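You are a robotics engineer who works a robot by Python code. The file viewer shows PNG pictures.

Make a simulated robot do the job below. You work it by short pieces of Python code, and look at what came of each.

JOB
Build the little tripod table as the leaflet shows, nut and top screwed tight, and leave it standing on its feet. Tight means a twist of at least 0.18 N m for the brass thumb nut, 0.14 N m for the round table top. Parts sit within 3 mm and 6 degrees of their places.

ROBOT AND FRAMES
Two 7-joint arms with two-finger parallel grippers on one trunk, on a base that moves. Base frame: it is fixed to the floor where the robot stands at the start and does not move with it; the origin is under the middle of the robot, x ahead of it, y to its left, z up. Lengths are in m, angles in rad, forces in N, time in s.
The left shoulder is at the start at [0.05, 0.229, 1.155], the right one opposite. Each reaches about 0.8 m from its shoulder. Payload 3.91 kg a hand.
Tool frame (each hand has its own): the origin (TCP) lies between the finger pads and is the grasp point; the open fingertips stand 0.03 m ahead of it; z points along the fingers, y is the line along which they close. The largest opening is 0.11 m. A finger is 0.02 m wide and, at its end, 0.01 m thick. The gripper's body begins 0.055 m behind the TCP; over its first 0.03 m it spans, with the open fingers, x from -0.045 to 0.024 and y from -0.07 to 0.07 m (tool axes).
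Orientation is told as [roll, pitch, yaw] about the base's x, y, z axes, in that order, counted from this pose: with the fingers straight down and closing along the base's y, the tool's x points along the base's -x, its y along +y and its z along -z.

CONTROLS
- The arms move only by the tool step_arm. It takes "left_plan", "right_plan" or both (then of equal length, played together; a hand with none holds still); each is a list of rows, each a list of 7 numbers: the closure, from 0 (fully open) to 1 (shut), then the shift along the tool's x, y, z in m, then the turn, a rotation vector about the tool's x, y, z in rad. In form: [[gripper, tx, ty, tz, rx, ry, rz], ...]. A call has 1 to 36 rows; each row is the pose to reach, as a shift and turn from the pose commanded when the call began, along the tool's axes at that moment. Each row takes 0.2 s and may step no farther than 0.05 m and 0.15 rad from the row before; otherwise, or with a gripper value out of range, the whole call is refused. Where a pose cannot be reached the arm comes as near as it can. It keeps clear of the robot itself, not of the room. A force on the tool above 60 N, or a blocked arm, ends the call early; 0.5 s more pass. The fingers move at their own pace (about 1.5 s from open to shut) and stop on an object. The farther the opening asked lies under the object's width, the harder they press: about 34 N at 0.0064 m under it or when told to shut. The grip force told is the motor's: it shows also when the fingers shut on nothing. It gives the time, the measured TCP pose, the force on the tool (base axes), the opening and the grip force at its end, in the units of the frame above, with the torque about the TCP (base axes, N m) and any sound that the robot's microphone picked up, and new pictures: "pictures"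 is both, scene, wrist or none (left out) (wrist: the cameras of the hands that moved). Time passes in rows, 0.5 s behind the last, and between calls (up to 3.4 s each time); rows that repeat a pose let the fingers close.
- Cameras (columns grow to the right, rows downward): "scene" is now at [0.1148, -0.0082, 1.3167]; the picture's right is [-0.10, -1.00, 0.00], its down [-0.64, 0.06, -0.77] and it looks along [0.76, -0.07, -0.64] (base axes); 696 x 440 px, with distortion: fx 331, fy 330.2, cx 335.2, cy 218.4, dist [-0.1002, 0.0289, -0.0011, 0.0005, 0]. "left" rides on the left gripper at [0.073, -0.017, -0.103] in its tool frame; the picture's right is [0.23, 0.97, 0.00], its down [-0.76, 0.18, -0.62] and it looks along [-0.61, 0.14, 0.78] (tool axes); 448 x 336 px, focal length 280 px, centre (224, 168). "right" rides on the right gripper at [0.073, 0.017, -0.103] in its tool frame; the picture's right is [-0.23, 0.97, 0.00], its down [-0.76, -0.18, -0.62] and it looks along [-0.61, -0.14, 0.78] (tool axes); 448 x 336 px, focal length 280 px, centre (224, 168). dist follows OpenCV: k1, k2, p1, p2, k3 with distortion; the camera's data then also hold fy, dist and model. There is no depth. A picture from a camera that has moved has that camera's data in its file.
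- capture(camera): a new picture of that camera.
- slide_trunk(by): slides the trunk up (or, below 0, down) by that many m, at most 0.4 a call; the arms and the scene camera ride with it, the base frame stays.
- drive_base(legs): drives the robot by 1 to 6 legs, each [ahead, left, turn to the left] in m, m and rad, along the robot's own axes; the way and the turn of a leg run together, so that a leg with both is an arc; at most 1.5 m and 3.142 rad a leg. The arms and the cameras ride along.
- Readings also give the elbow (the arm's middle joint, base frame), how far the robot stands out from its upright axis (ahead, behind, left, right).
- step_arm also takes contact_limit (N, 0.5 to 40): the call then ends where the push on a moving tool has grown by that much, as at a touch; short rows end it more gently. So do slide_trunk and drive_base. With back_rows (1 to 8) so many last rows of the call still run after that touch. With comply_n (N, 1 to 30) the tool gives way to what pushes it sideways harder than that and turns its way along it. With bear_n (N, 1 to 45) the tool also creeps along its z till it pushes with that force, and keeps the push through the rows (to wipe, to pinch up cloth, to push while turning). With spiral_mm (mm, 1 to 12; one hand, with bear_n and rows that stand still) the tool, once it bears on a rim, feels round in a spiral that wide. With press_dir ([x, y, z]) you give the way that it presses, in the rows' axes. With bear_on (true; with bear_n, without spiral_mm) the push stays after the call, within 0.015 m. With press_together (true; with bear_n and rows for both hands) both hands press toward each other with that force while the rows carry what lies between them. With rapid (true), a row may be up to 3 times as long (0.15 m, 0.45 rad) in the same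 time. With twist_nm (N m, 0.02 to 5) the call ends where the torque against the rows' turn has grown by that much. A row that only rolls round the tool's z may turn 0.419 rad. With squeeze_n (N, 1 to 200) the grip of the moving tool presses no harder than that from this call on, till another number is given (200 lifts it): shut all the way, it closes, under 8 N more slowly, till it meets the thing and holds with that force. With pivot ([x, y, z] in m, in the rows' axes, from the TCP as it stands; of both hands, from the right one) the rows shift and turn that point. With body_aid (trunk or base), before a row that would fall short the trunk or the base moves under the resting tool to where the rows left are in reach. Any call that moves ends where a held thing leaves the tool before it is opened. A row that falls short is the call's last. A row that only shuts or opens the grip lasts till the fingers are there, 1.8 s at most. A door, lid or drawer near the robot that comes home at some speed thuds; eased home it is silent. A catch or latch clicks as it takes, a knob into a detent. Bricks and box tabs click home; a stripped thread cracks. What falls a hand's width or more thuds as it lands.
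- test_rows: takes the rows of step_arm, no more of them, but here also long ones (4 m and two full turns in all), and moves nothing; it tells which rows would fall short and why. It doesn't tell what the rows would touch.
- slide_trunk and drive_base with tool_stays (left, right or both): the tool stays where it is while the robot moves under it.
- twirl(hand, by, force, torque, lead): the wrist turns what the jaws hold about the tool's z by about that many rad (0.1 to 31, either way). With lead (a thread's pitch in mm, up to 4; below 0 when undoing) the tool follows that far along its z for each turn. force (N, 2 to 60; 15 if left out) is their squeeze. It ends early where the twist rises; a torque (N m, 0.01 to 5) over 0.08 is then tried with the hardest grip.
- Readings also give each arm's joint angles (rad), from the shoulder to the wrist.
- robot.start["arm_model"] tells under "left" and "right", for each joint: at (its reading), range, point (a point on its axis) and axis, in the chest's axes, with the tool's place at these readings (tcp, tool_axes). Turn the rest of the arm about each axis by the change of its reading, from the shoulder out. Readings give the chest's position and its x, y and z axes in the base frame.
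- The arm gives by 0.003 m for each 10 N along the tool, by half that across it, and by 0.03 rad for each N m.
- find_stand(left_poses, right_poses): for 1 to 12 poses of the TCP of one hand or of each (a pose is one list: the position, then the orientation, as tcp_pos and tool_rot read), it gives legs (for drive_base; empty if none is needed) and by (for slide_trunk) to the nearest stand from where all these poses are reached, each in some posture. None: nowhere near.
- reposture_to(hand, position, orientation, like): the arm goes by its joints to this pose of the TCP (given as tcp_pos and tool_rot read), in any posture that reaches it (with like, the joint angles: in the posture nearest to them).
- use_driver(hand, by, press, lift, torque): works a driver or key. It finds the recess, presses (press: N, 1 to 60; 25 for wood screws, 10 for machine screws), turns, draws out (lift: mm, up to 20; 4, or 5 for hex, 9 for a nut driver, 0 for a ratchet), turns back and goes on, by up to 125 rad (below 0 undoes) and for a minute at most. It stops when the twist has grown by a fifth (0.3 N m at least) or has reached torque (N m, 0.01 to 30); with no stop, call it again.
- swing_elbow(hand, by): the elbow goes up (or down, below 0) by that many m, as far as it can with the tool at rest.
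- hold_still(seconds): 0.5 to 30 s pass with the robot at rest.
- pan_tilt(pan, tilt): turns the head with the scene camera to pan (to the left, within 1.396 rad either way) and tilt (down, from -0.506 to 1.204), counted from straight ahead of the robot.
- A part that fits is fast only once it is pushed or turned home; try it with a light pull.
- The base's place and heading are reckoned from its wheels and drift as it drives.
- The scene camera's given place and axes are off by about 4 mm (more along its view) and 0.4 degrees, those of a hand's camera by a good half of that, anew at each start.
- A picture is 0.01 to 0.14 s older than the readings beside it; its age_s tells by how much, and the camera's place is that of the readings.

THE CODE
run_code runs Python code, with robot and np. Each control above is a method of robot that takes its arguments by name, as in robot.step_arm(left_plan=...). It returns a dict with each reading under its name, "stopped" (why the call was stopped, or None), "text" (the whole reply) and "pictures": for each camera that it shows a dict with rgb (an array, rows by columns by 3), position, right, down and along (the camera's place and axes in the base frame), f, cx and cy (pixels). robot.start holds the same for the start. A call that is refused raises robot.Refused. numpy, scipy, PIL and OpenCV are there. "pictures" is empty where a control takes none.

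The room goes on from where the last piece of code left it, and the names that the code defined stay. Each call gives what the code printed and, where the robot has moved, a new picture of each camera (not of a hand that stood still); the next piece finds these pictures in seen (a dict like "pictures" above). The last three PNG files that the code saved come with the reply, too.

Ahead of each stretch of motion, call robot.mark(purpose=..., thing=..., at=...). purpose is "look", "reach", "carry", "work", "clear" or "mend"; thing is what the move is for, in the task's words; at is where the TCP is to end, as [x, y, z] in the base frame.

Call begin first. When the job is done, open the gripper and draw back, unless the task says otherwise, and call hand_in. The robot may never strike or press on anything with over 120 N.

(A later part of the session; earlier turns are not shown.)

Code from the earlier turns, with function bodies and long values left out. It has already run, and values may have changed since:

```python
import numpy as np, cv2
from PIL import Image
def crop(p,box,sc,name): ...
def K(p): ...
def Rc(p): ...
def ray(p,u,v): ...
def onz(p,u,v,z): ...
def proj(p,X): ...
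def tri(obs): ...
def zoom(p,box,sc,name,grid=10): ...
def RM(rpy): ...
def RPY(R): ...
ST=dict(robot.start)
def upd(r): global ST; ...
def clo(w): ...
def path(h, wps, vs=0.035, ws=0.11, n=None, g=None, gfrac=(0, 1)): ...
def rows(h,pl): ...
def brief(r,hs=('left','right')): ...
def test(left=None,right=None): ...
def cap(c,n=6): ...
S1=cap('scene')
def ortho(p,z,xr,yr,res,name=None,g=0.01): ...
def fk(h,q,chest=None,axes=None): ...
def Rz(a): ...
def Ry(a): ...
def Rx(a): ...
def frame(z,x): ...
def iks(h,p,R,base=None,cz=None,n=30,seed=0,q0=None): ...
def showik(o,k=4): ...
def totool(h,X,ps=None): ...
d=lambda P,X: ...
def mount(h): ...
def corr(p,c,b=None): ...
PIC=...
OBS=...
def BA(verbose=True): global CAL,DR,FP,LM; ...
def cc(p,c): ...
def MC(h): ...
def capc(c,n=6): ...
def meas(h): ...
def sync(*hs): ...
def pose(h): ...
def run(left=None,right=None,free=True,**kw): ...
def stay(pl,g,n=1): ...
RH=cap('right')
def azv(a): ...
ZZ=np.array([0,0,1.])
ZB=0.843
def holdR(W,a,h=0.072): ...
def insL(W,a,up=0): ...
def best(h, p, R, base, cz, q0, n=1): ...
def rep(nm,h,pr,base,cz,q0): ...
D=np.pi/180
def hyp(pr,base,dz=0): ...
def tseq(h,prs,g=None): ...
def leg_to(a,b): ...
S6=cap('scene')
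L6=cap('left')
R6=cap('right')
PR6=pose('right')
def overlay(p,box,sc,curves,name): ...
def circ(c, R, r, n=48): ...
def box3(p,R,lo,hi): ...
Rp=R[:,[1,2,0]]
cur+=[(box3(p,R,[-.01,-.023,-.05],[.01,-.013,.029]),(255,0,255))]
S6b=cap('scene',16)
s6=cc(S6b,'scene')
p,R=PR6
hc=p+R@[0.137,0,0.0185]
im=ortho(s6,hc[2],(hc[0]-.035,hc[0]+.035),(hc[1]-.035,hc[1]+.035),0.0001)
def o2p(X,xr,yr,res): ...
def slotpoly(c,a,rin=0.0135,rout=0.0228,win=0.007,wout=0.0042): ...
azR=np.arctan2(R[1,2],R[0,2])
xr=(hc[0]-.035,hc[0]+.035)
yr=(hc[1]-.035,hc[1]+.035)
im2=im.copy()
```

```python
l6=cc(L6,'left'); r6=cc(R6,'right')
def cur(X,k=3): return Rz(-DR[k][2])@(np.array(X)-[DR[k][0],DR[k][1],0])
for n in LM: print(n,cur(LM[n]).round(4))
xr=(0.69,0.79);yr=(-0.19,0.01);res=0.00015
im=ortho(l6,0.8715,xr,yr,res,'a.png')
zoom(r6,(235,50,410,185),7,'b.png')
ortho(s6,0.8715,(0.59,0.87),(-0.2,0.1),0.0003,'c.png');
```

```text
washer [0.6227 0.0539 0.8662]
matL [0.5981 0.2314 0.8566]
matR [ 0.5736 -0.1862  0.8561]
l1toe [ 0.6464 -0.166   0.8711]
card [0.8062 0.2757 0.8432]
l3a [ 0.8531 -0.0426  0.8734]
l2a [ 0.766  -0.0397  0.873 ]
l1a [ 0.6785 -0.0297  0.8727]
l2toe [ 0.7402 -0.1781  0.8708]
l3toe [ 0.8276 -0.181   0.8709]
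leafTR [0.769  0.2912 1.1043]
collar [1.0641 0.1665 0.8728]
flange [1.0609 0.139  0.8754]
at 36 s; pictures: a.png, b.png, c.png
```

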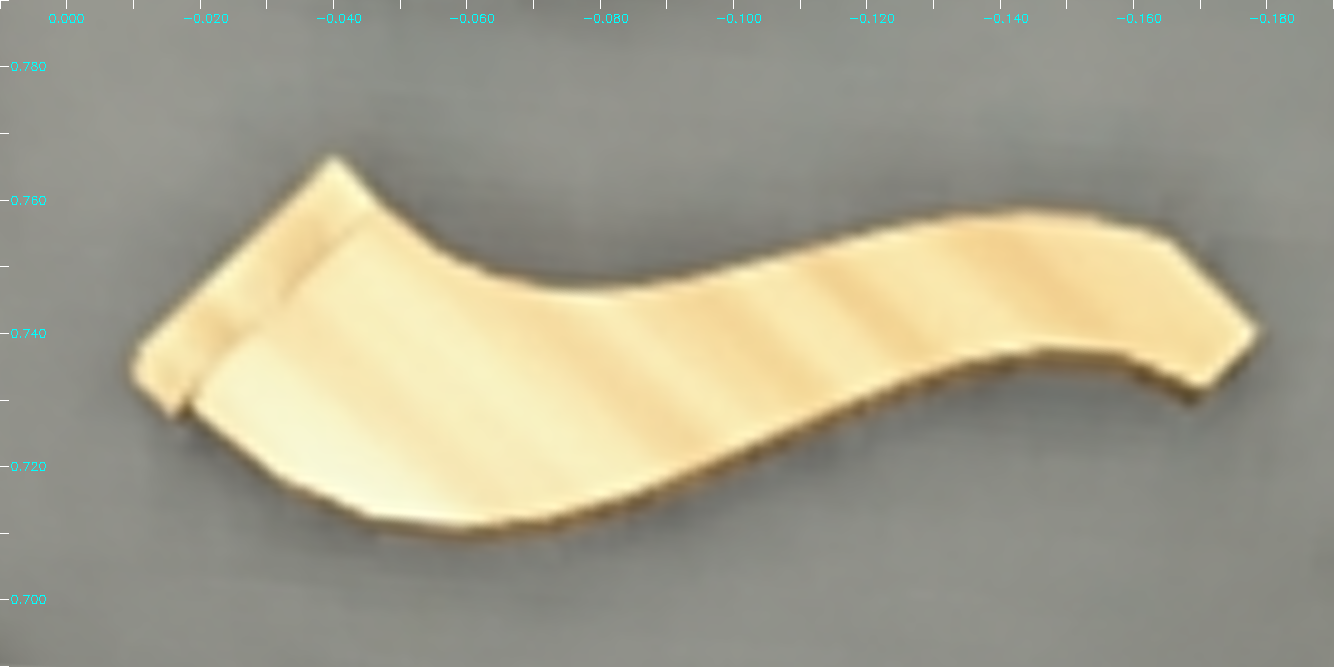

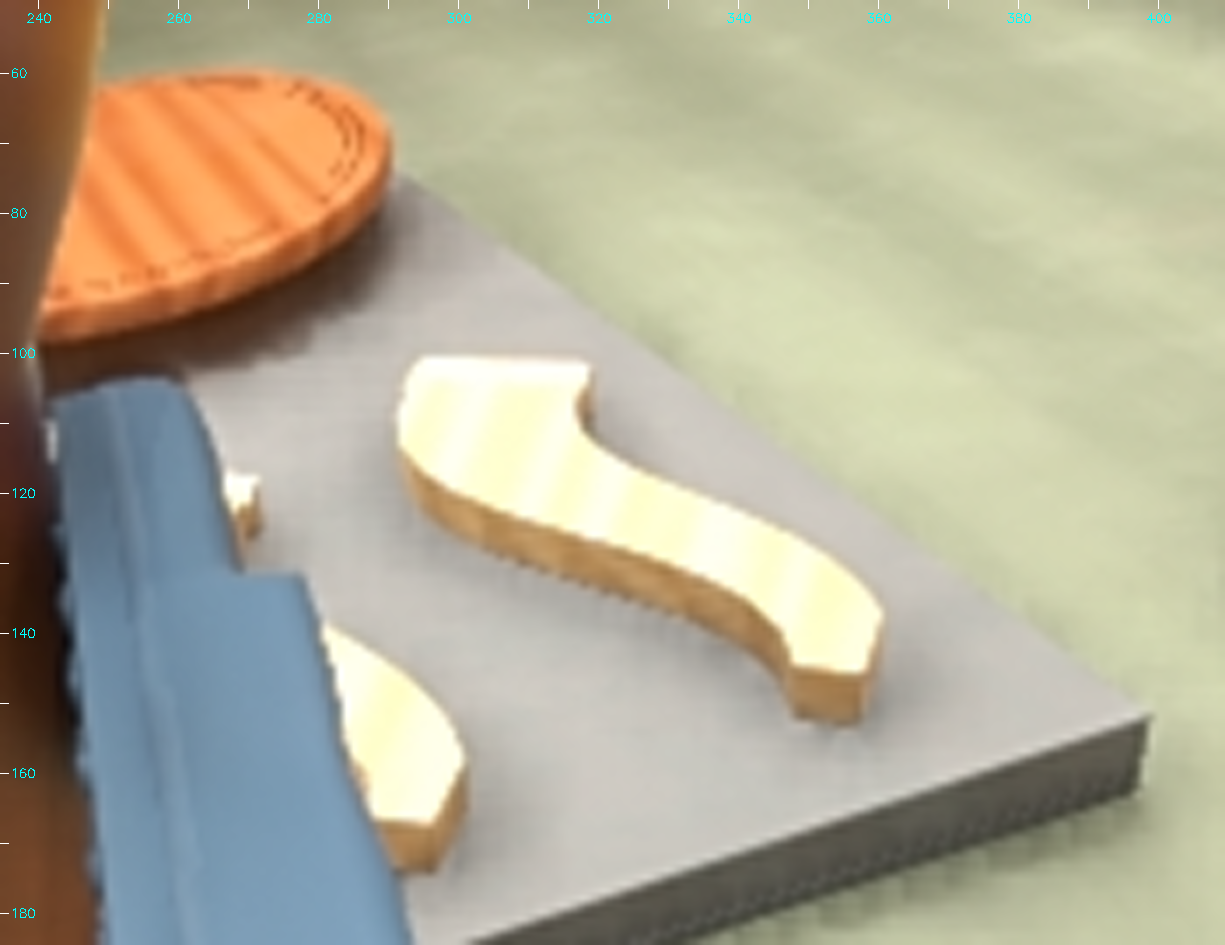

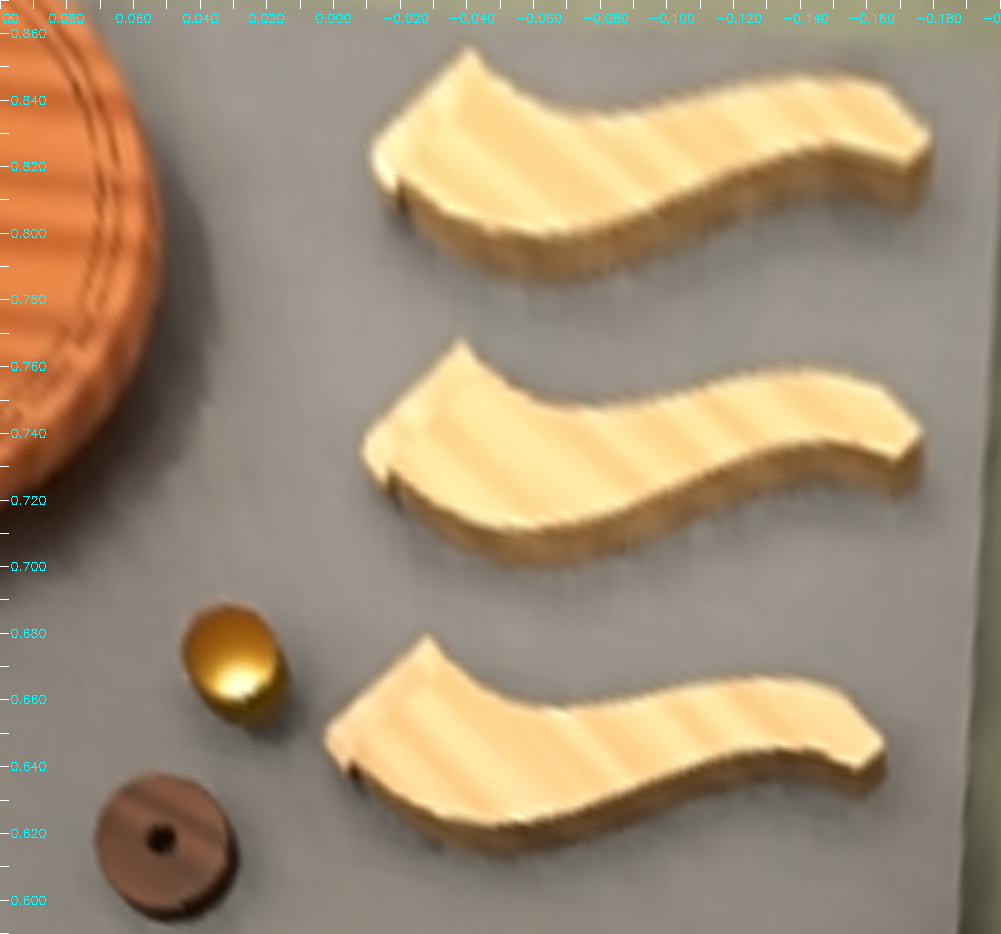

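```python
px=np.array([(333,153),(378,205),(435,248),(492,275),(548,287),(605,292),(680,283),(760,262),(850,238),(940,217),(1020,209),(1095,215),(1168,237),(1262,330),(1205,388),(1160,368),(1120,353),(1060,348),(980,358),(900,383),(820,415),(730,455),(640,490),(550,517),(460,526),(372,516),(285,478),(193,405),(173,420),(131,377),(137,350),(333,153)],float)
Wd=np.stack([0.79-px[:,1]*0.00015,0.01-px[:,0]*0.00015],1)
d2=np.array([0.709,-0.705]);r2=np.array([-0.705,-0.709]);d2/=np.linalg.norm(d2);r2/=np.linalg.norm(r2)
LEG=np.stack([(Wd-Wd[0])@r2,(Wd-Wd[0])@d2],1)   # (r,d) from tenon corner A
print(LEG.round(4).tolist())
GC=np.array([0.035,-0.0148]); GX=np.array([0.921,0.388]); GX/=np.linalg.norm(GX)
def legframe(k):
    A=cur(LM['l%da'%k]);T=cur(LM['l%dtoe'%k]); v=(T-A)[:2]
    th=np.arctan2(v[1],v[0])-np.arctan2(*(Wd[13]-Wd[0])[::-1]); Z=Rz(th)
    return A,Z@np.r_[r2,0],Z@np.r_[d2,0],th
def leggrasp(k,z):
    A,r_,d_,th=legframe(k); p=A+GC[0]*r_+GC[1]*d_; p[2]=z; return p,frame(-ZZ,GX[0]*r_+GX[1]*d_)
for k in(1,2,3): print(k,legframe(k)[3],leggrasp(k,.887)[0].round(4),RPY(leggrasp(k,.887)[1]).round(3))
COLO=np.array([-0.072,0,0.0155]); COLA=np.array([1,0,0.0143]); COLA/=np.linalg.norm(COLA)
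def holdR2(W,a,h=0):
    Rl=frame(np.array([0,0,1.])-COLA*COLA[2],COLA); R=frame(azv(a),ZZ)@Rl.T
    return np.array([W[0],W[1],ZB+h])-R@COLO,R
W=np.array([0.63,-0.315])
pr=path('right',[holdR2(W,105*D,0.012)],n=18)
g1,Rg1=leggrasp(1,0.887)
plL=path('left',[(g1+[0,0,0.06],Rg1)],n=18,g=clo(0.066))
tr=test(plL,pr)
tseq('right',[holdR2(W,a*D,0.0) for a in(105,75,45,15,-15,15,45,75,105,75,45,15,-15)]);
```

```text
[[0.0, 0.0], [0.0103, -0.0008], [0.0209, 0.0007], [0.0298, 0.0038], [0.037, 0.0085], [0.0436, 0.014], [0.0507, 0.0229], [0.0569, 0.0336], [0.064, 0.0456], [0.0713, 0.0574], [0.079, 0.0667], [0.0876, 0.074], [0.0977, 0.0794], [0.1175, 0.0794], [0.1176, 0.0672], [0.1107, 0.0646], [0.1049, 0.062], [0.098, 0.0562], [0.0905, 0.0466], [0.0846, 0.0355], [0.0795, 0.0236], [0.0742, 0.0099], [0.0683, -0.0034], [0.0616, -0.0158], [0.053, -0.0262], [0.0425, -0.0345], [0.0293, -0.0396], [0.0118, -0.0416], [0.0112, -0.0453], [0.0022, -0.0452], [-0.0, -0.0417], [0.0, 0.0]]
1 -0.042858533503215224 [ 0.6427 -0.0426  0.887 ] [0.    0.    1.144]
2 0.0037451687535663414 [ 0.7309 -0.0542  0.887 ] [0.    0.    1.191]
3 0.006177817681197739 [ 0.818  -0.0572  0.887 ] [0.    0.    1.193]
every row is in reach
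every row is in reach
at 36 s; pictures: scene
```

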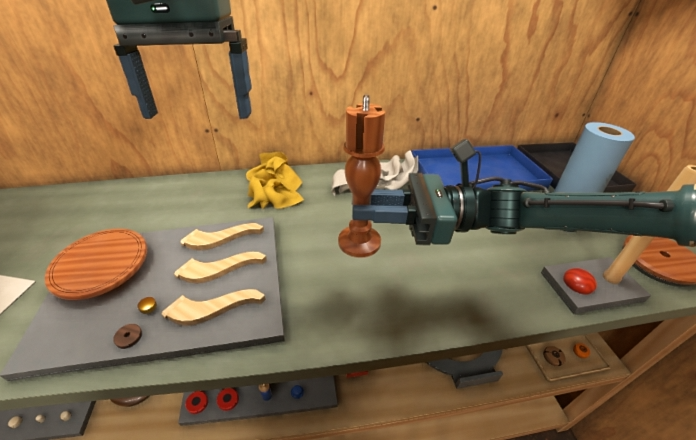

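```python
robot.mark(purpose='carry',thing='column',at=list(map(float,holdR2(W,105*D)[0])))
r=run(plL,pr); print(r['right_elbow'],r['chest position'])
r=run(right=path('right',[holdR2(W,105*D,-0.008)],n=7),contact_limit=3)
print(holdR2(W,105*D,0)[0])
```

```text
err left [-0.6 -0.1 -0.1] [0.    0.001 0.002]
  err right [1.  0.1 1.3] [-0.002 -0.003  0.001]
t 40.2 stopped: stopped in row 18 (right hand): the held thing left the tool; the commanded pose is now the measured one
  left [0.6421, -0.0427, 0.9469] [0.001, 0.0, 1.146] F [-0.4, -0.7, 1.1] T [-0.02, -0.04, 0.02] w 0.066 gf 0.0 q [1.874, 0.974, -2.016, 1.951, -1.48, 1.333, -0.764]
  right [0.6353, -0.3309, 0.9281] [2.98, 1.559, 1.672] F [-0.4, -0.2, -0.1] T [0.0, -0.02, -0.01] w 0.0 gf 26.3 q [1.293, 0.12, -2.124, 0.463, 0.305, 1.796, -2.087]
  > left joints allow a turn about the tool's z of: [2.094, -3.84]
  > right joints allow a turn about the tool's z of: [5.061, -0.873]
  > the trunk leant on something, up to 5 N
  > heard: thud, thud
  > stopped in row 18 (right hand): the held thing left the tool; the commanded pose is now the measured one
[0.4159, -0.4985, 1.0611] [0.1611, -0.1571, 1.1587]
  err right [-1.8 -0.1 -0.2] [-0.001 -0.002 -0.002]
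t 42.0 stopped: None
  right [0.6325, -0.3311, 0.9066] [3.035, 1.558, 1.724] F [-0.1, -0.6, 1.1] T [0.0, 0.01, 0.05] w 0.0 gf 26.6 q [1.211, 0.042, -2.115, 0.272, 0.293, 1.881, -2.087]
  > right joints allow a turn about the tool's z of: [5.061, -0.873]
  > heard: thud, thud, thud
[ 0.63427774 -0.33096474  0.91477101]
at 42 s; pictures: scene, right, left
```

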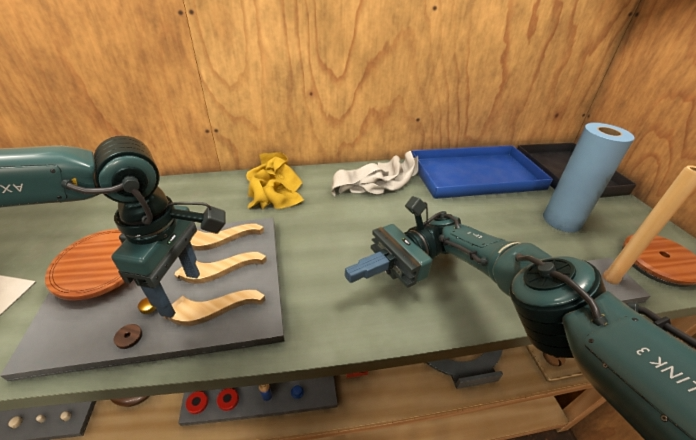

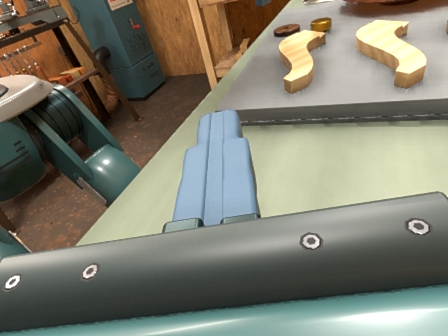

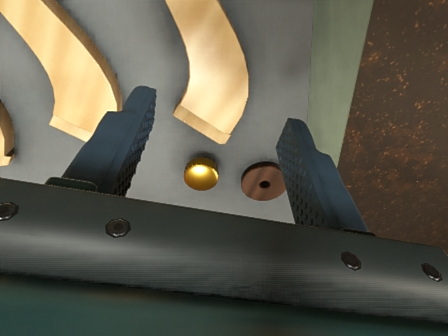

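```python
robot.mark(purpose='mend',thing='column',at=list(map(float,pose('right')[0])))
r=upd(robot.pan_tilt(pan=0.15,tilt=1.0)); brief(r,[])
```

```text
t 43.2 stopped: None
at 43 s; pictures: scene
```

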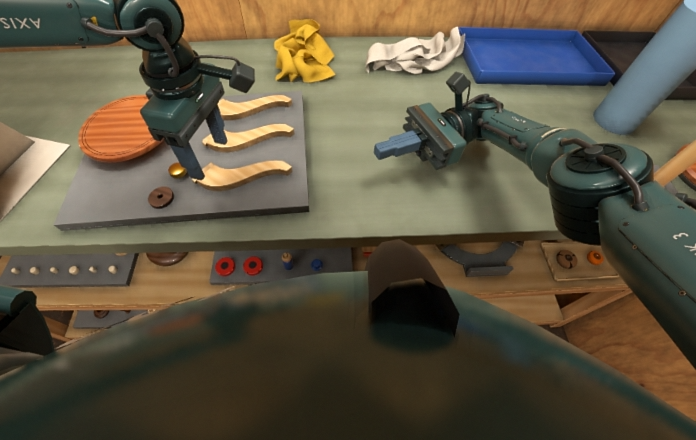

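```python
def aim(az,pitch,roll=0):
    z=np.cos(pitch)*azv(az)-np.sin(pitch)*ZZ; x=np.sin(pitch)*azv(az)+np.cos(pitch)*ZZ
    return frame(z,x)@Rz(roll)
sync('right')
pl=path('right',[([0.60,-0.345,0.97],aim(103*D,10*D)),([0.44,-0.42,1.0],aim(95*D,50*D))],g=0.0,vs=0.03)
tr=test(right=pl)
if 'every row' in tr['text']:
    robot.mark(purpose='mend',thing='column',at=[0.44,-0.42,1.0]); r=run(right=pl); print(r['right_elbow'])
    zoom(cap('right'),(0,0,448,230),3,'a.png')
```

```text
every row is in reach
  err right [ 0.4 -0.7 -0.1] [ 0.005 -0.003 -0.003]
t 45.7 stopped: None
  right [0.4404, -0.4207, 0.9999] [0.005, 0.703, -1.483] F [-0.7, -0.5, -0.7] T [0.01, -0.03, 0.01] w 0.1102 gf 0.1 q [2.037, 1.096, -2.169, 2.075, -0.764, 1.047, -1.339]
  > right joints allow a turn about the tool's z of: [4.538, -1.745]
[0.1961, -0.6902, 1.2166]
at 46 s; pictures: scene, right, a.png
```

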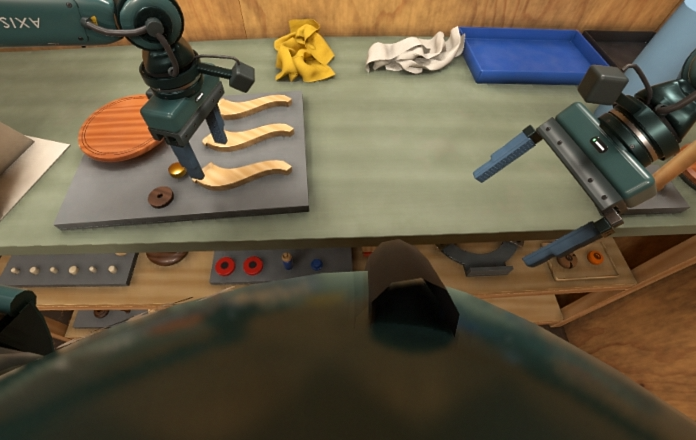

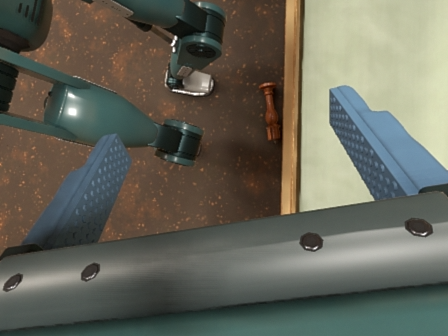

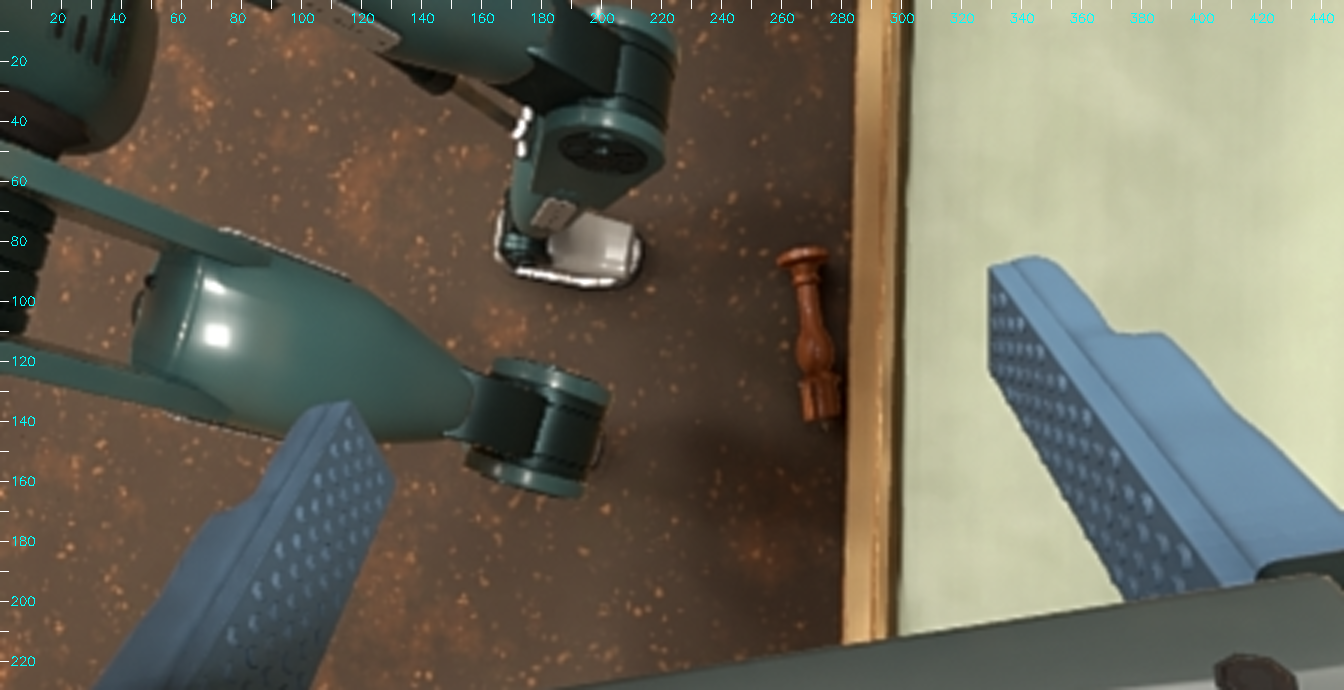

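```python
R7=cap('right',10); r7=cc(R7,'right')
zoom(r7,(240,60,320,160),12,'a.png')
Fl=onz(r7,267,84,.033); Hb=onz(r7,274,138,.023); print(Fl,Hb,np.linalg.norm(Fl-Hb))
print('foot',onz(r7,215,86,.02),onz(r7,165,86,.02))
print('bench edge',onz(r7,303,10,.843),onz(r7,299,200,.843))
for z in(.1,.15,.2,.25): print('shelf',z,onz(r7,284,10,z).round(3),onz(r7,280,200,z).round(3))
M=(Fl+Hb)/2
for z in(0.045,0.06):
  for yaw in(0,np.pi/2,-np.pi/2):
    for h in('left','right'):
        f=robot.find_stand(**{h+'_poses':[[float(M[0]),float(M[1]),z,0,0,yaw]]}); print(z,yaw,h,f['text'].replace('\n',' ') if f else f)
print(ST['trunk travel left (down, up)'])
```

```text
[ 0.50015937 -0.08923873  0.033     ] [ 0.50857837 -0.29924763  0.023     ] 0.21041534345751825
foot [ 0.29499809 -0.06626684  0.02      ] [ 0.08720637 -0.03912733  0.02      ]
bench edge [ 0.51036294 -0.27244782  0.843     ] [ 0.489706   -0.45819073  0.843     ]
shelf 0.1 [0.582 0.15  0.1  ] [ 0.506 -0.532  0.1  ]
shelf 0.15 [0.576 0.122 0.15 ] [ 0.504 -0.527  0.15 ]
shelf 0.2 [0.57  0.093 0.2  ] [ 0.502 -0.522  0.2  ]
shelf 0.25 [0.564 0.065 0.25 ] [ 0.499 -0.517  0.25 ]
0.045 0 left legs: None by: None
0.045 0 right legs: None by: None
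0.045 1.5707963267948966 left legs: None by: None
0.045 1.5707963267948966 right legs: None by: None
0.045 -1.5707963267948966 left legs: None by: None
0.045 -1.5707963267948966 right legs: None by: None
0.06 0 left legs: None by: None
0.06 0 right legs: None by: None
0.06 1.5707963267948966 left legs: None by: None
0.06 1.5707963267948966 right legs: None by: None
0.06 -1.5707963267948966 left legs: None by: None
0.06 -1.5707963267948966 right legs: None by: None
[-0.379, 0.124]
at 46 s; pictures: scene, a.png
```

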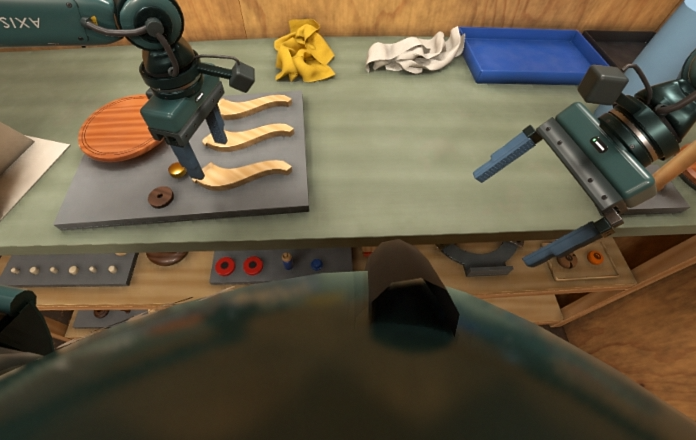

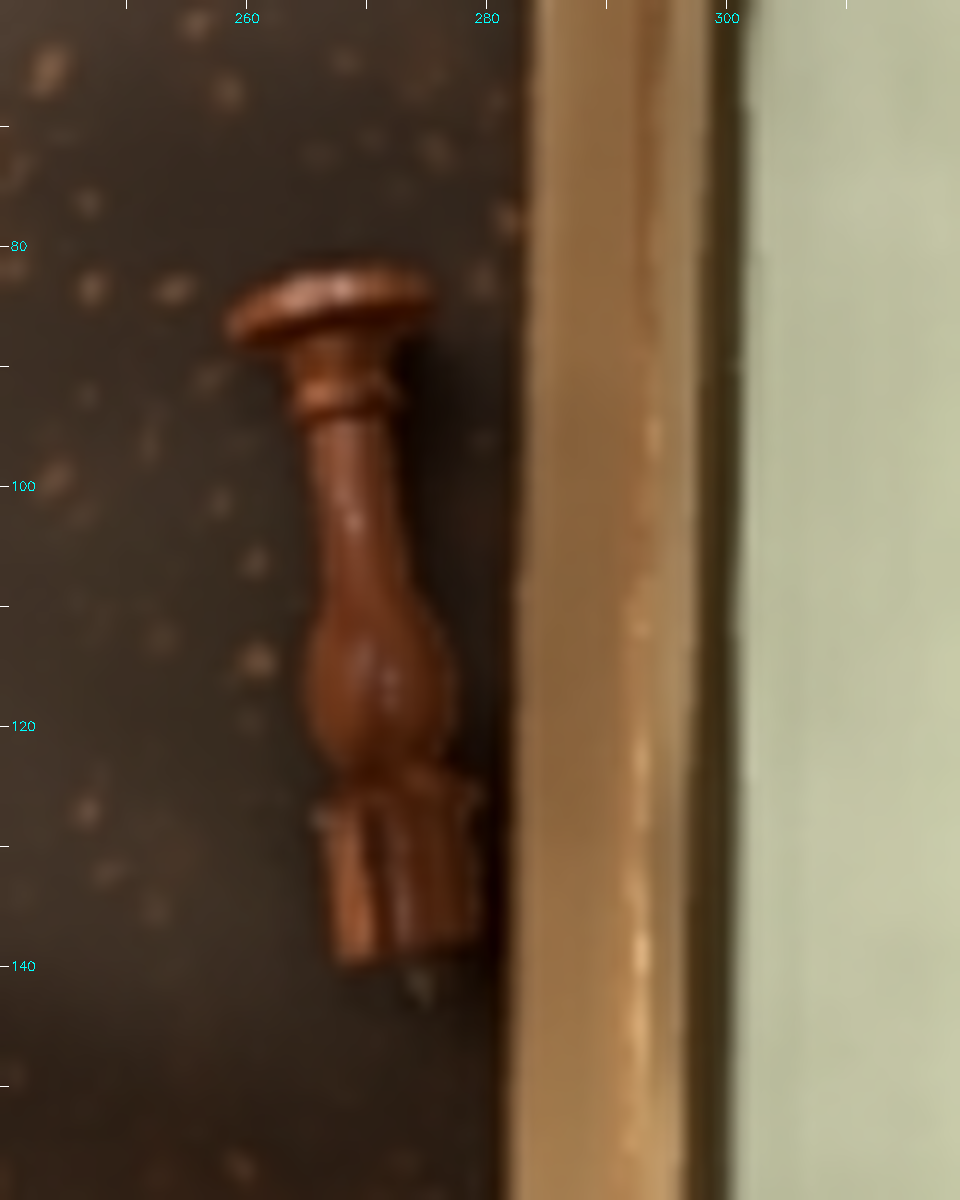

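```python
for z in(0.3,0.2,0.15,0.1,0.08,0.06,0.04):
  for tilt in(0,0.3):
    o=[]
    for h in('left','right'):
        Rq=frame([np.sin(tilt),0,-np.cos(tilt)],[0,-1,0])
        f=robot.find_stand(**{h+'_poses':[[0.50,-0.17,z]+list(map(float,RPY(Rq)))]}); o.append(f['text'].replace('\n',' ') if f else f)
    print(z,tilt,o)
```

```text
0.3 0 ['legs: [[0.0, -0.075, 0.0]] by: -0.3', 'legs: [[-0.075, 0.075, 0.0], [0.0, 0.0, 0.524]] by: -0.3']
0.3 0.3 ['legs: [[-0.075, -0.075, 0.0]] by: -0.3', 'legs: [[-0.075, 0.225, 0.0]] by: -0.3']
0.2 0 ['legs: [[0.0, -0.075, 0.0], [0.0, 0.0, -0.524]] by: -0.3', 'legs: [[-0.075, 0.15, 0.0], [0.0, 0.0, 1.047]] by: -0.3']
0.2 0.3 ['legs: [[0.075, -0.225, 0.0]] by: -0.3', 'legs: [[-0.075, 0.075, 0.0], [0.0, 0.0, 1.047]] by: -0.3']
0.15 0 ['legs: [[0.0, -0.075, 0.0], [0.0, 0.0, -0.524]] by: -0.3', 'legs: [[-0.075, 0.15, 0.0], [0.0, 0.0, 1.047]] by: -0.3']
0.15 0.3 ['legs: [[0.075, -0.225, 0.0]] by: -0.3', 'legs: [[-0.075, 0.075, 0.0], [0.0, 0.0, 1.047]] by: -0.3']
0.1 0 ['legs: None by: None', 'legs: None by: None']
0.1 0.3 ['legs: None by: None', 'legs: None by: None']
0.08 0 ['legs: None by: None', 'legs: None by: None']
0.08 0.3 ['legs: None by: None', 'legs: None by: None']
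0.06 0 ['legs: None by: None', 'legs: None by: None']
0.06 0.3 ['legs: None by: None', 'legs: None by: None']
0.04 0 ['legs: None by: None', 'legs: None by: None']
0.04 0.3 ['legs: None by: None', 'legs: None by: None']
at 46 s; pictures: scene
```

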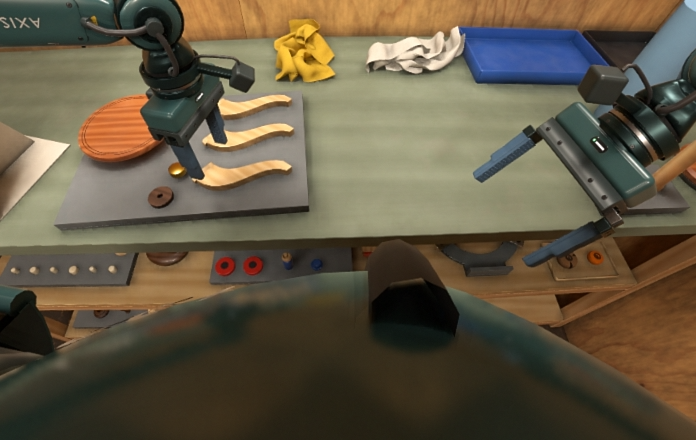

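```python
a=zoom(RH,(100,0,320,240),3,'a.png'); b=zoom(R6,(100,0,320,240),3,'b.png'); Image.fromarray(np.hstack([a,b])).save('a.png')
zoom(S1,(0,260,696,440),2,'b.png',20)
r7w=corr(R7,CAL['right'],DR[3]); s1=cc(S1,'scene')
def lineat(p,a,b,z,y=-0.17):
    A=onz(p,*a,z);B=onz(p,*b,z); return A[0]+(B[0]-A[0])*(y-A[1])/(B[1]-A[1])
for z in np.arange(0.05,0.65,0.05): print(round(z,2),'low',round(lineat(s1,(200,402),(500,405),z),3),'R7a',round(lineat(r7w,(284,10),(280.5,200),z),3),'mid',round(lineat(s1,(200,353),(500,359),z),3),'R7b',round(lineat(r7w,(295,10),(292,200),z),3))
for z in(.35,.45): print('knees',onz(r7,200,140,z).round(3),onz(r7,222,35,z).round(3))
```

```text
0.05 low 0.559 R7a 0.551 mid 0.746 R7b 0.592
0.1 low 0.541 R7a 0.548 mid 0.721 R7b 0.587
0.15 low 0.523 R7a 0.545 mid 0.695 R7b 0.582
0.2 low 0.505 R7a 0.542 mid 0.67 R7b 0.577
0.25 low 0.487 R7a 0.539 mid 0.644 R7b 0.572
0.3 low 0.469 R7a 0.536 mid 0.619 R7b 0.567
0.35 low 0.451 R7a 0.533 mid 0.593 R7b 0.563
0.4 low 0.433 R7a 0.53 mid 0.568 R7b 0.558
0.45 low 0.415 R7a 0.527 mid 0.542 R7b 0.553
0.5 low 0.397 R7a 0.524 mid 0.517 R7b 0.548
0.55 low 0.379 R7a 0.521 mid 0.491 R7b 0.543
0.6 low 0.36 R7a 0.518 mid 0.466 R7b 0.538
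knees [ 0.288 -0.322  0.35 ] [ 0.376 -0.033  0.35 ]
knees [ 0.31  -0.336  0.45 ] [ 0.387 -0.084  0.45 ]
at 46 s; pictures: a.png, b.png
```

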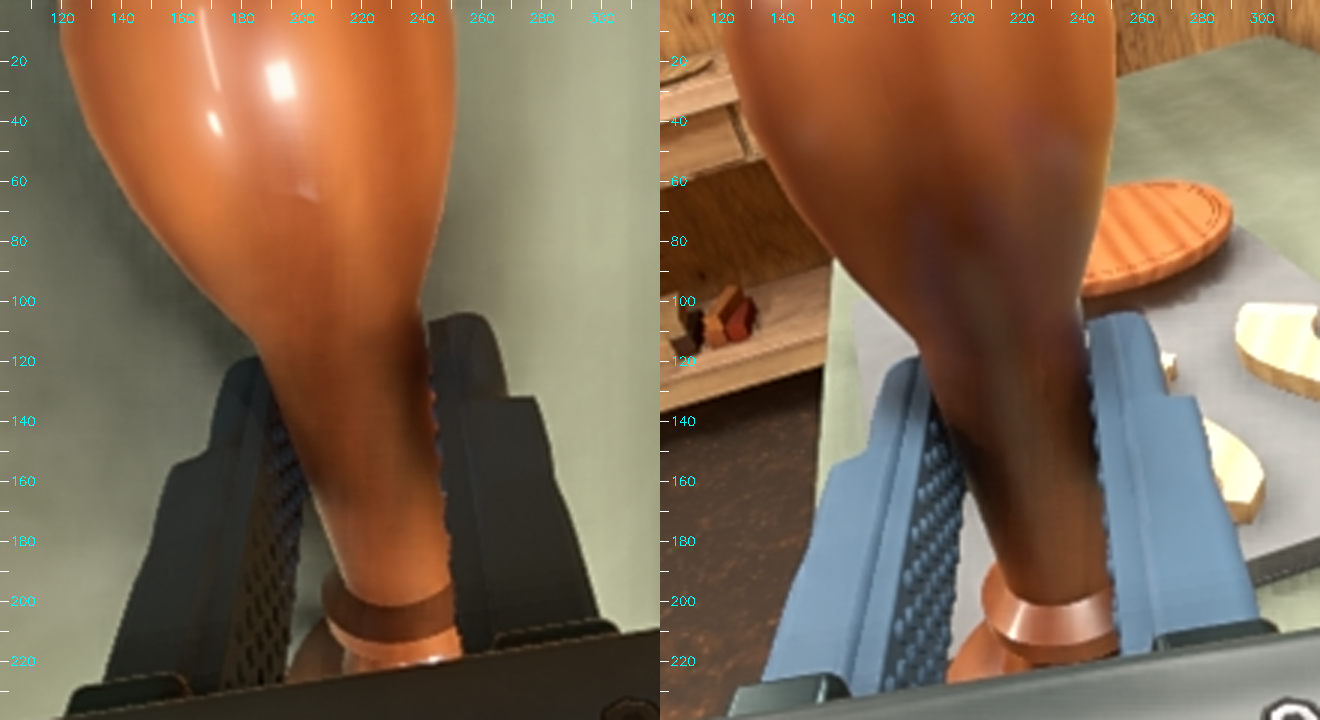

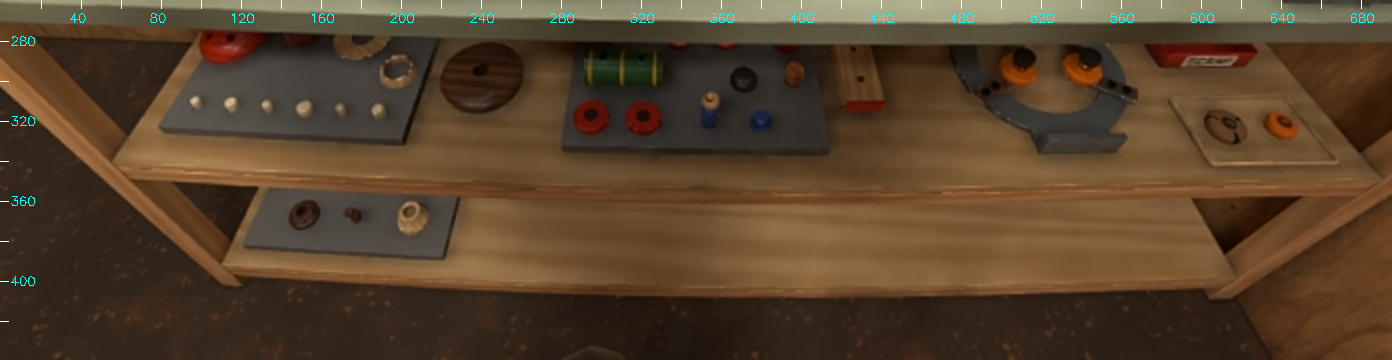

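```python
b2=[0.025,-0.15,1.25]
axf=(Hb-Fl)/np.linalg.norm(Hb-Fl); Cf=Fl+axf*0.068; print(axf,Cf)
t=22*D; zt=np.array([np.sin(t),0,-np.cos(t)]); zt-=axf*(zt@axf); Rf=frame(zt,axf); Gf=Cf-Rf[:,2]*0.012
showik(iks('right',Gf,Rf,b2,0.785,n=20),8)
tseq('right',[hyp(((Gf+[-0.1,0.2,0.8]),Rf),b2),hyp(((Gf+[-0.1,0.1,0.6]),Rf),b2),hyp((Gf-Rf[:,2]*0.1,Rf),b2,-0.374),hyp((Gf,Rf),b2,-0.374)])
print(leg_to(ST['robot x, y, heading'],b2))
```

```text
[ 0.04001136 -0.99806836 -0.04752505] [ 0.50288014 -0.15710738  0.0297683 ]
   m 0.59 [ 0.05  0.57 -1.41  0.62 -0.23 -0.38  1.29] el [ 0.41 -0.21  0.51] wr [ 0.43 -0.17  0.22]
   m 0.53 [-0.17  0.13  0.5   0.62 -0.14 -0.22 -0.66] el [ 0.29 -0.22  0.48] wr [ 0.43 -0.17  0.22]
   m 0.49 [-0.15  0.09  0.64  0.62 -0.07 -0.21 -0.88] el [ 0.29 -0.22  0.48] wr [ 0.43 -0.17  0.22]
   m 0.37 [ 0.11 -0.03  1.58  0.62  0.31 -0.26 -2.24] el [ 0.28 -0.15  0.48] wr [ 0.43 -0.17  0.22]
right hand would fall short: row 3, 4 (row 3: joint 3, 5 at its end (1 is at the shoulder); short by 0.16 m and 0.017 rad; another posture of the arm reaches the last pose; with body_aid the robot looks for a place from which the rows are in reach)
[-0.13541579391887631, 0.07813703011151052, 1.554]
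at 46 s; pictures: scene
```

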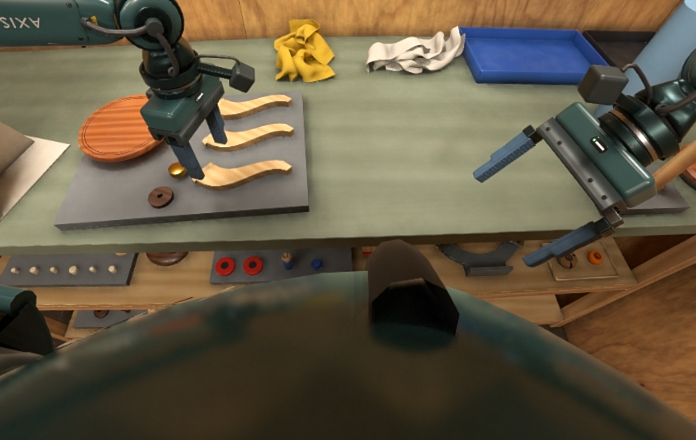

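```python
def edge_x(y): return 0.539+0.119*y
def simj(h,qa,qb,base,cz,n=12):
    C=np.array([base[0],base[1],cz]);A=Rz(base[2])
    for u in np.linspace(0,1,n):
        p,R,pts=fk(h,np.array(qa)*(1-u)+np.array(qb)*u,C,A); tip=p+R[:,2]*.03; cam=p+R@[.09,0,-.11]
        print('%.2f'%u,'tcp',p.round(2),'el',pts[3].round(2),'wr',pts[5].round(2),'cam',cam.round(2),'gap',[round(edge_x(v[1])-v[0],2) for v in(tip,pts[3],pts[5],cam)])
b2=[-0.02,-0.15,1.25]
pre=Gf+[-0.06,0,0.11+0.372]
m,qpre,e=best('right',pre,Rf,b2,1.158,np.array([-0.1,0.45,-0.7,1.0,-0.2,-0.4,0.6])); print(m,qpre.round(2),e)
simj('right',ST['right_joint angles'],qpre,b2,1.158)
```

```text
0.9723464030522396 [-0.18  0.97 -1.13  1.44 -0.1  -0.76  1.03] [ 0.43881657 -0.27640199  0.97042855]
0.00 tcp [0.25 0.12 1.  ] el [ 0.51 -0.12  1.22] wr [0.37 0.13 1.15] cam [0.25 0.12 1.14] gap [np.float64(0.33), np.float64(0.01), np.float64(0.18), np.float64(0.3)]
0.09 tcp [0.23 0.15 0.98] el [ 0.51 -0.11  1.19] wr [0.37 0.14 1.1 ] cam [0.26 0.17 1.12] gap [np.float64(0.35), np.float64(0.01), np.float64(0.18), np.float64(0.3)]
0.18 tcp [0.23 0.18 0.95] el [ 0.52 -0.1   1.16] wr [0.38 0.15 1.06] cam [0.28 0.21 1.08] gap [np.float64(0.36), np.float64(0.01), np.float64(0.18), np.float64(0.28)]
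0.27 tcp [0.23 0.21 0.92] el [ 0.51 -0.1   1.13] wr [0.38 0.14 1.01] cam [0.31 0.24 1.03] gap [np.float64(0.36), np.float64(0.01), np.float64(0.18), np.float64(0.26)]
0.36 tcp [0.24 0.22 0.88] el [ 0.51 -0.11  1.1 ] wr [0.38 0.13 0.96] cam [0.35 0.25 0.96] gap [np.float64(0.35), np.float64(0.02), np.float64(0.17), np.float64(0.22)]
0.45 tcp [0.26 0.23 0.83] el [ 0.5  -0.12  1.07] wr [0.38 0.11 0.92] cam [0.39 0.23 0.89] gap [np.float64(0.33), np.float64(0.02), np.float64(0.17), np.float64(0.18)]
0.55 tcp [0.29 0.22 0.77] el [ 0.5  -0.13  1.04] wr [0.38 0.09 0.87] cam [0.42 0.19 0.81] gap [np.float64(0.29), np.float64(0.03), np.float64(0.17), np.float64(0.14)]
0.64 tcp [0.32 0.19 0.7 ] el [ 0.49 -0.15  1.01] wr [0.38 0.05 0.82] cam [0.44 0.12 0.74] gap [np.float64(0.25), np.float64(0.03), np.float64(0.16), np.float64(0.11)]
0.73 tcp [0.35 0.13 0.64] el [ 0.48 -0.18  0.99] wr [0.38 0.01 0.78] cam [0.45 0.04 0.69] gap [np.float64(0.21), np.float64(0.04), np.float64(0.16), np.float64(0.1)]
0.82 tcp [0.39 0.06 0.58] el [ 0.46 -0.21  0.98] wr [ 0.38 -0.04  0.75] cam [ 0.44 -0.06  0.65] gap [np.float64(0.16), np.float64(0.05), np.float64(0.16), np.float64(0.09)]
0.91 tcp [ 0.42 -0.04  0.54] el [ 0.45 -0.24  0.97] wr [ 0.37 -0.1   0.72] cam [ 0.42 -0.16  0.62] gap [np.float64(0.11), np.float64(0.06), np.float64(0.16), np.float64(0.1)]
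1.00 tcp [ 0.44 -0.16  0.52] el [ 0.44 -0.28  0.97] wr [ 0.37 -0.17  0.7 ] cam [ 0.4  -0.25  0.62] gap [np.float64(0.07), np.float64(0.07), np.float64(0.15), np.float64(0.11)]
at 46 s; pictures: none, as the robot has not moved
```

```python
b2=[-0.03,-0.15,1.25]
hang=np.array([0.385,-0.16,0.455])
sol=[o for o in iks('right',hang,Rf,b2,1.158,n=40) if o[0]>0.3 and abs(o[1][2])<1.3 and abs(o[1][4])<1.5]; showik(sol,10)
p,R=pose('left')
robot.mark(purpose='mend',thing='column',at=[0.385,-0.16,0.455])
r=run(left=path('left',[(p+[-0.03,0,0.11],None)],vs=0.03))
r=upd(robot.drive_base(legs=[leg_to(ST['robot x, y, heading'],b2)])); brief(r); sync(); print(r['robot x, y, heading'],r['stands out'])
```

```text
m 0.66 [-0.49  0.26 -0.05  1.12 -0.34 -0.51  0.12] el [ 0.24 -0.32  0.88] wr [ 0.31 -0.17  0.63]
   m 0.63 [-0.49  0.23  0.    1.12 -0.34 -0.5   0.05] el [ 0.23 -0.31  0.88] wr [ 0.31 -0.17  0.63]
   m 0.36 [-0.42 -0.04  0.46  1.12 -0.23 -0.42 -0.57] el [ 0.16 -0.28  0.87] wr [ 0.31 -0.17  0.63]
  err left [0.2 0.8 0.9] [ 0. -0.  0.]
t 47.2 stopped: None
  left [0.6123, -0.0419, 1.0578] [0.001, 0.0, 1.146] F [0.6, -0.3, 0.1] T [0.02, 0.0, 0.01] w 0.066 gf 0.0 q [2.093, 1.011, -1.892, 2.023, -1.271, 1.571, -0.726]
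  > left joints allow a turn about the tool's z of: [2.269, -3.84]
t 51.5 stopped: None
  left [-0.1471, 0.2984, 1.0582] [0.004, 0.0, 2.713] F [0.0, -0.2, 0.2] T [-0.02, 0.0, 0.01] w 0.066 gf 0.0 q [2.093, 1.011, -1.892, 2.023, -1.271, 1.571, -0.726]
  right [0.2301, 0.1241, 0.9998] [0.003, 0.706, 0.083] F [0.8, -1.0, 0.8] T [0.02, 0.01, 0.02] w 0.1102 gf 0.2 q [2.033, 1.093, -2.168, 2.072, -0.763, 1.047, -1.342]
  > cut short: leg 1
[-0.0334, -0.1517, 1.266] [0.454, 0.295, 0.548, 0.568]
at 52 s; pictures: scene, right, left
```

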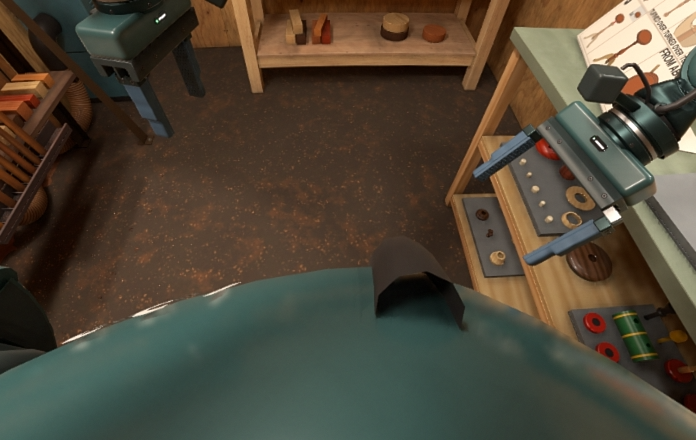

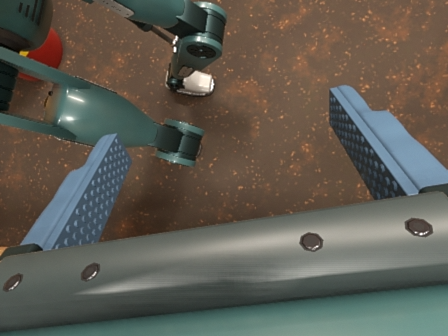

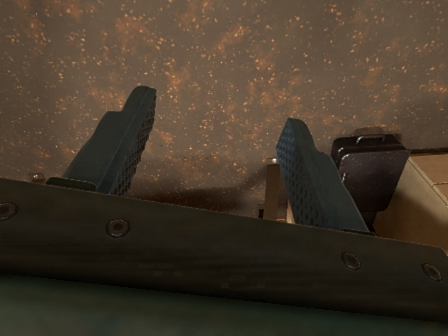

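```python
print(r['text'][-400:]); print(ST['left_elbow'],ST['right_elbow'])
l=cc(seen['left'],'left'); sc=cc(seen['scene'],'scene'); rr=cc(seen['right'],'right')
for nm,P,uv in[('suitcase',l,(365,135)),('box',l,(415,150)),('rackfoot',l,(272,160)),('rack2',l,(38,178)),('red',rr,(60,50)),('rackS',sc,(148,143)),('basket',sc,(45,200)),('rackS2',sc,(10,245))]:
    print(nm,onz(P,*uv,0).round(2),onz(P,*uv,0.3).round(2),onz(P,*uv,0.6).round(2))
zoom(cap('scene'),(0,0,300,300),3,'a.png',20); 
```

```text
33, 1.093, -2.168, 2.072, -0.763, 1.047, -1.342]
right_elbow: [0.497, -0.1166, 1.2199]
trunk travel left (down, up): [-0.379, 0.124]
robot x, y, heading: [-0.0334, -0.1517, 1.266]
stands out: [0.454, 0.295, 0.548, 0.568]
chest position: [-0.034, -0.1531, 1.1581]
chest axes: [[0.3049, 0.9524, -0.0003], [-0.9524, 0.3049, 0.0004], [0.0005, 0.0002, 1.0]]
head pan, tilt: [0.152, 1.002]
cut short: leg 1
[-0.4294, 0.195, 1.2425] [0.497, -0.1166, 1.2199]
suitcase [-0.93 -0.25  0.  ] [-0.71 -0.11  0.3 ] [-0.49  0.03  0.6 ]
box [-1.08 -0.51  0.  ] [-0.82 -0.3   0.3 ] [-0.56 -0.1   0.6 ]
rackfoot [-0.99  0.21  0.  ] [-0.75  0.23  0.3 ] [-0.52  0.25  0.6 ]
rack2 [-0.85  1.46  0.  ] [-0.65  1.16  0.3 ] [-0.45  0.85  0.6 ]
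red [-0.39 -0.7   0.  ] [-0.22 -0.48  0.3 ] [-0.06 -0.25  0.6 ]
rackS [-0.84  1.44  0.  ] [-0.65  1.09  0.3 ] [-0.45  0.75  0.6 ]
basket [-1.33  1.12  0.  ] [-1.02  0.85  0.3 ] [-0.72  0.57  0.6 ]
rackS2 [-1.42  0.86  0.  ] [-1.09  0.65  0.3 ] [-0.77  0.44  0.6 ]
at 52 s; pictures: a.png
```

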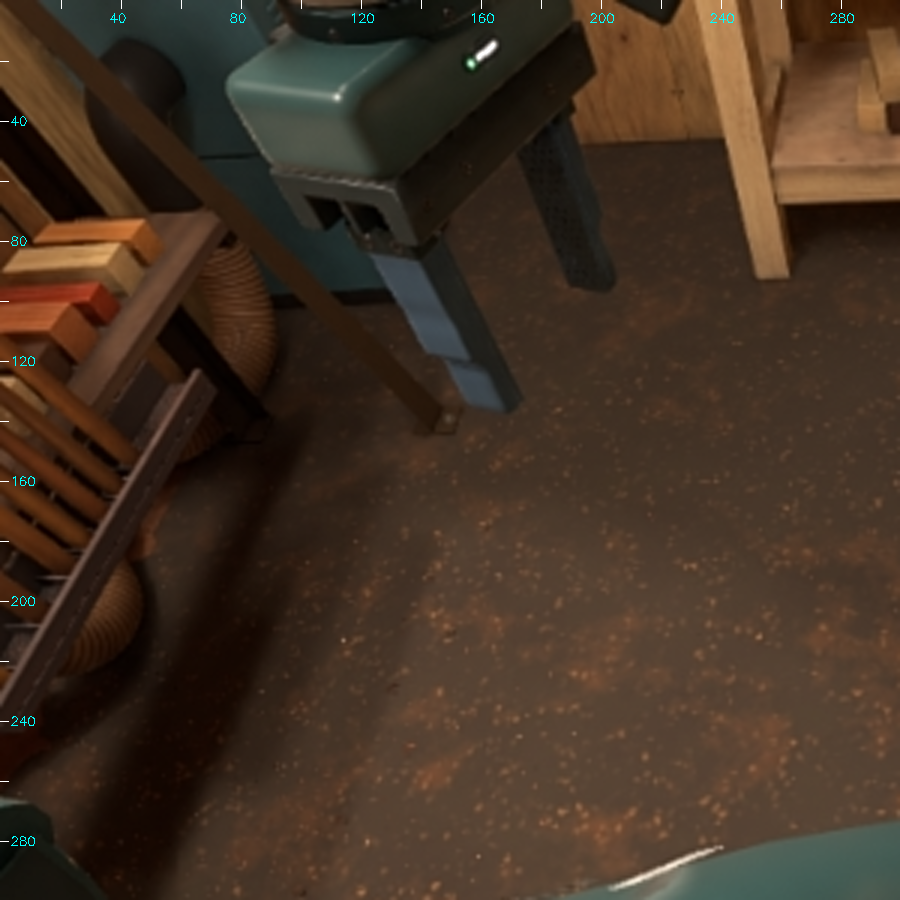

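```python
b=ST['robot x, y, heading']; ql=[-0.49,0.30,-0.1,1.12,-0.34,-0.51,0.15]
simj('right',ST['right_joint angles'],ql,b,1.158,9)
robot.mark(purpose='mend',thing='column',at=[0.385,-0.16,0.455])
try:
    r=upd(robot.reposture_to(hand='right',position=list(map(float,hang)),orientation=list(map(float,RPY(Rf))),like=ql)); brief(r,['right']); sync(); print(r['right_elbow'])
except robot.Refused as e: print('refused',e)
```

```text
0.00 tcp [0.23 0.13 1.  ] el [ 0.5  -0.11  1.22] wr [0.35 0.14 1.14] cam [0.23 0.13 1.14] gap [np.float64(0.34), np.float64(0.03), np.float64(0.2), np.float64(0.32)]
0.12 tcp [0.19 0.19 0.99] el [ 0.49 -0.07  1.18] wr [0.33 0.17 1.11] cam [0.22 0.19 1.13] gap [np.float64(0.4), np.float64(0.04), np.float64(0.23), np.float64(0.34)]
0.25 tcp [0.15 0.25 0.98] el [ 0.48 -0.04  1.12] wr [0.32 0.2  1.07] cam [0.22 0.26 1.11] gap [np.float64(0.44), np.float64(0.05), np.float64(0.25), np.float64(0.35)]
0.38 tcp [0.14 0.31 0.97] el [ 0.46 -0.04  1.05] wr [0.31 0.22 1.01] cam [0.25 0.31 1.06] gap [np.float64(0.46), np.float64(0.07), np.float64(0.26), np.float64(0.33)]
0.50 tcp [0.17 0.35 0.92] el [ 0.43 -0.06  0.99] wr [0.3  0.21 0.94] cam [0.3  0.33 0.98] gap [np.float64(0.43), np.float64(0.1), np.float64(0.26), np.float64(0.27)]
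0.62 tcp [0.24 0.36 0.83] el [ 0.39 -0.1   0.93] wr [0.31 0.18 0.86] cam [0.36 0.29 0.85] gap [np.float64(0.36), np.float64(0.13), np.float64(0.25), np.float64(0.21)]
0.75 tcp [0.32 0.29 0.69] el [ 0.35 -0.16  0.89] wr [0.32 0.11 0.77] cam [0.41 0.18 0.71] gap [np.float64(0.26), np.float64(0.17), np.float64(0.23), np.float64(0.15)]
0.88 tcp [0.38 0.12 0.54] el [ 0.3  -0.24  0.87] wr [ 0.33 -0.    0.68] cam [ 0.4  -0.02  0.59] gap [np.float64(0.17), np.float64(0.21), np.float64(0.21), np.float64(0.13)]
1.00 tcp [ 0.39 -0.16  0.46] el [ 0.25 -0.32  0.89] wr [ 0.31 -0.17  0.63] cam [ 0.35 -0.25  0.55] gap [np.float64(0.12), np.float64(0.25), np.float64(0.2), np.float64(0.16)]
t 57.8 stopped: None
  right [0.3861, -0.1615, 0.4545] [-0.382, -0.048, 1.61] F [-0.1, -0.5, -0.7] T [-0.03, 0.02, 0.0] w 0.1102 gf 0.0 q [-0.483, 0.293, -0.089, 1.108, -0.323, -0.515, 0.164]
[0.2469, -0.3191, 0.8835]
at 58 s; pictures: scene, right
```

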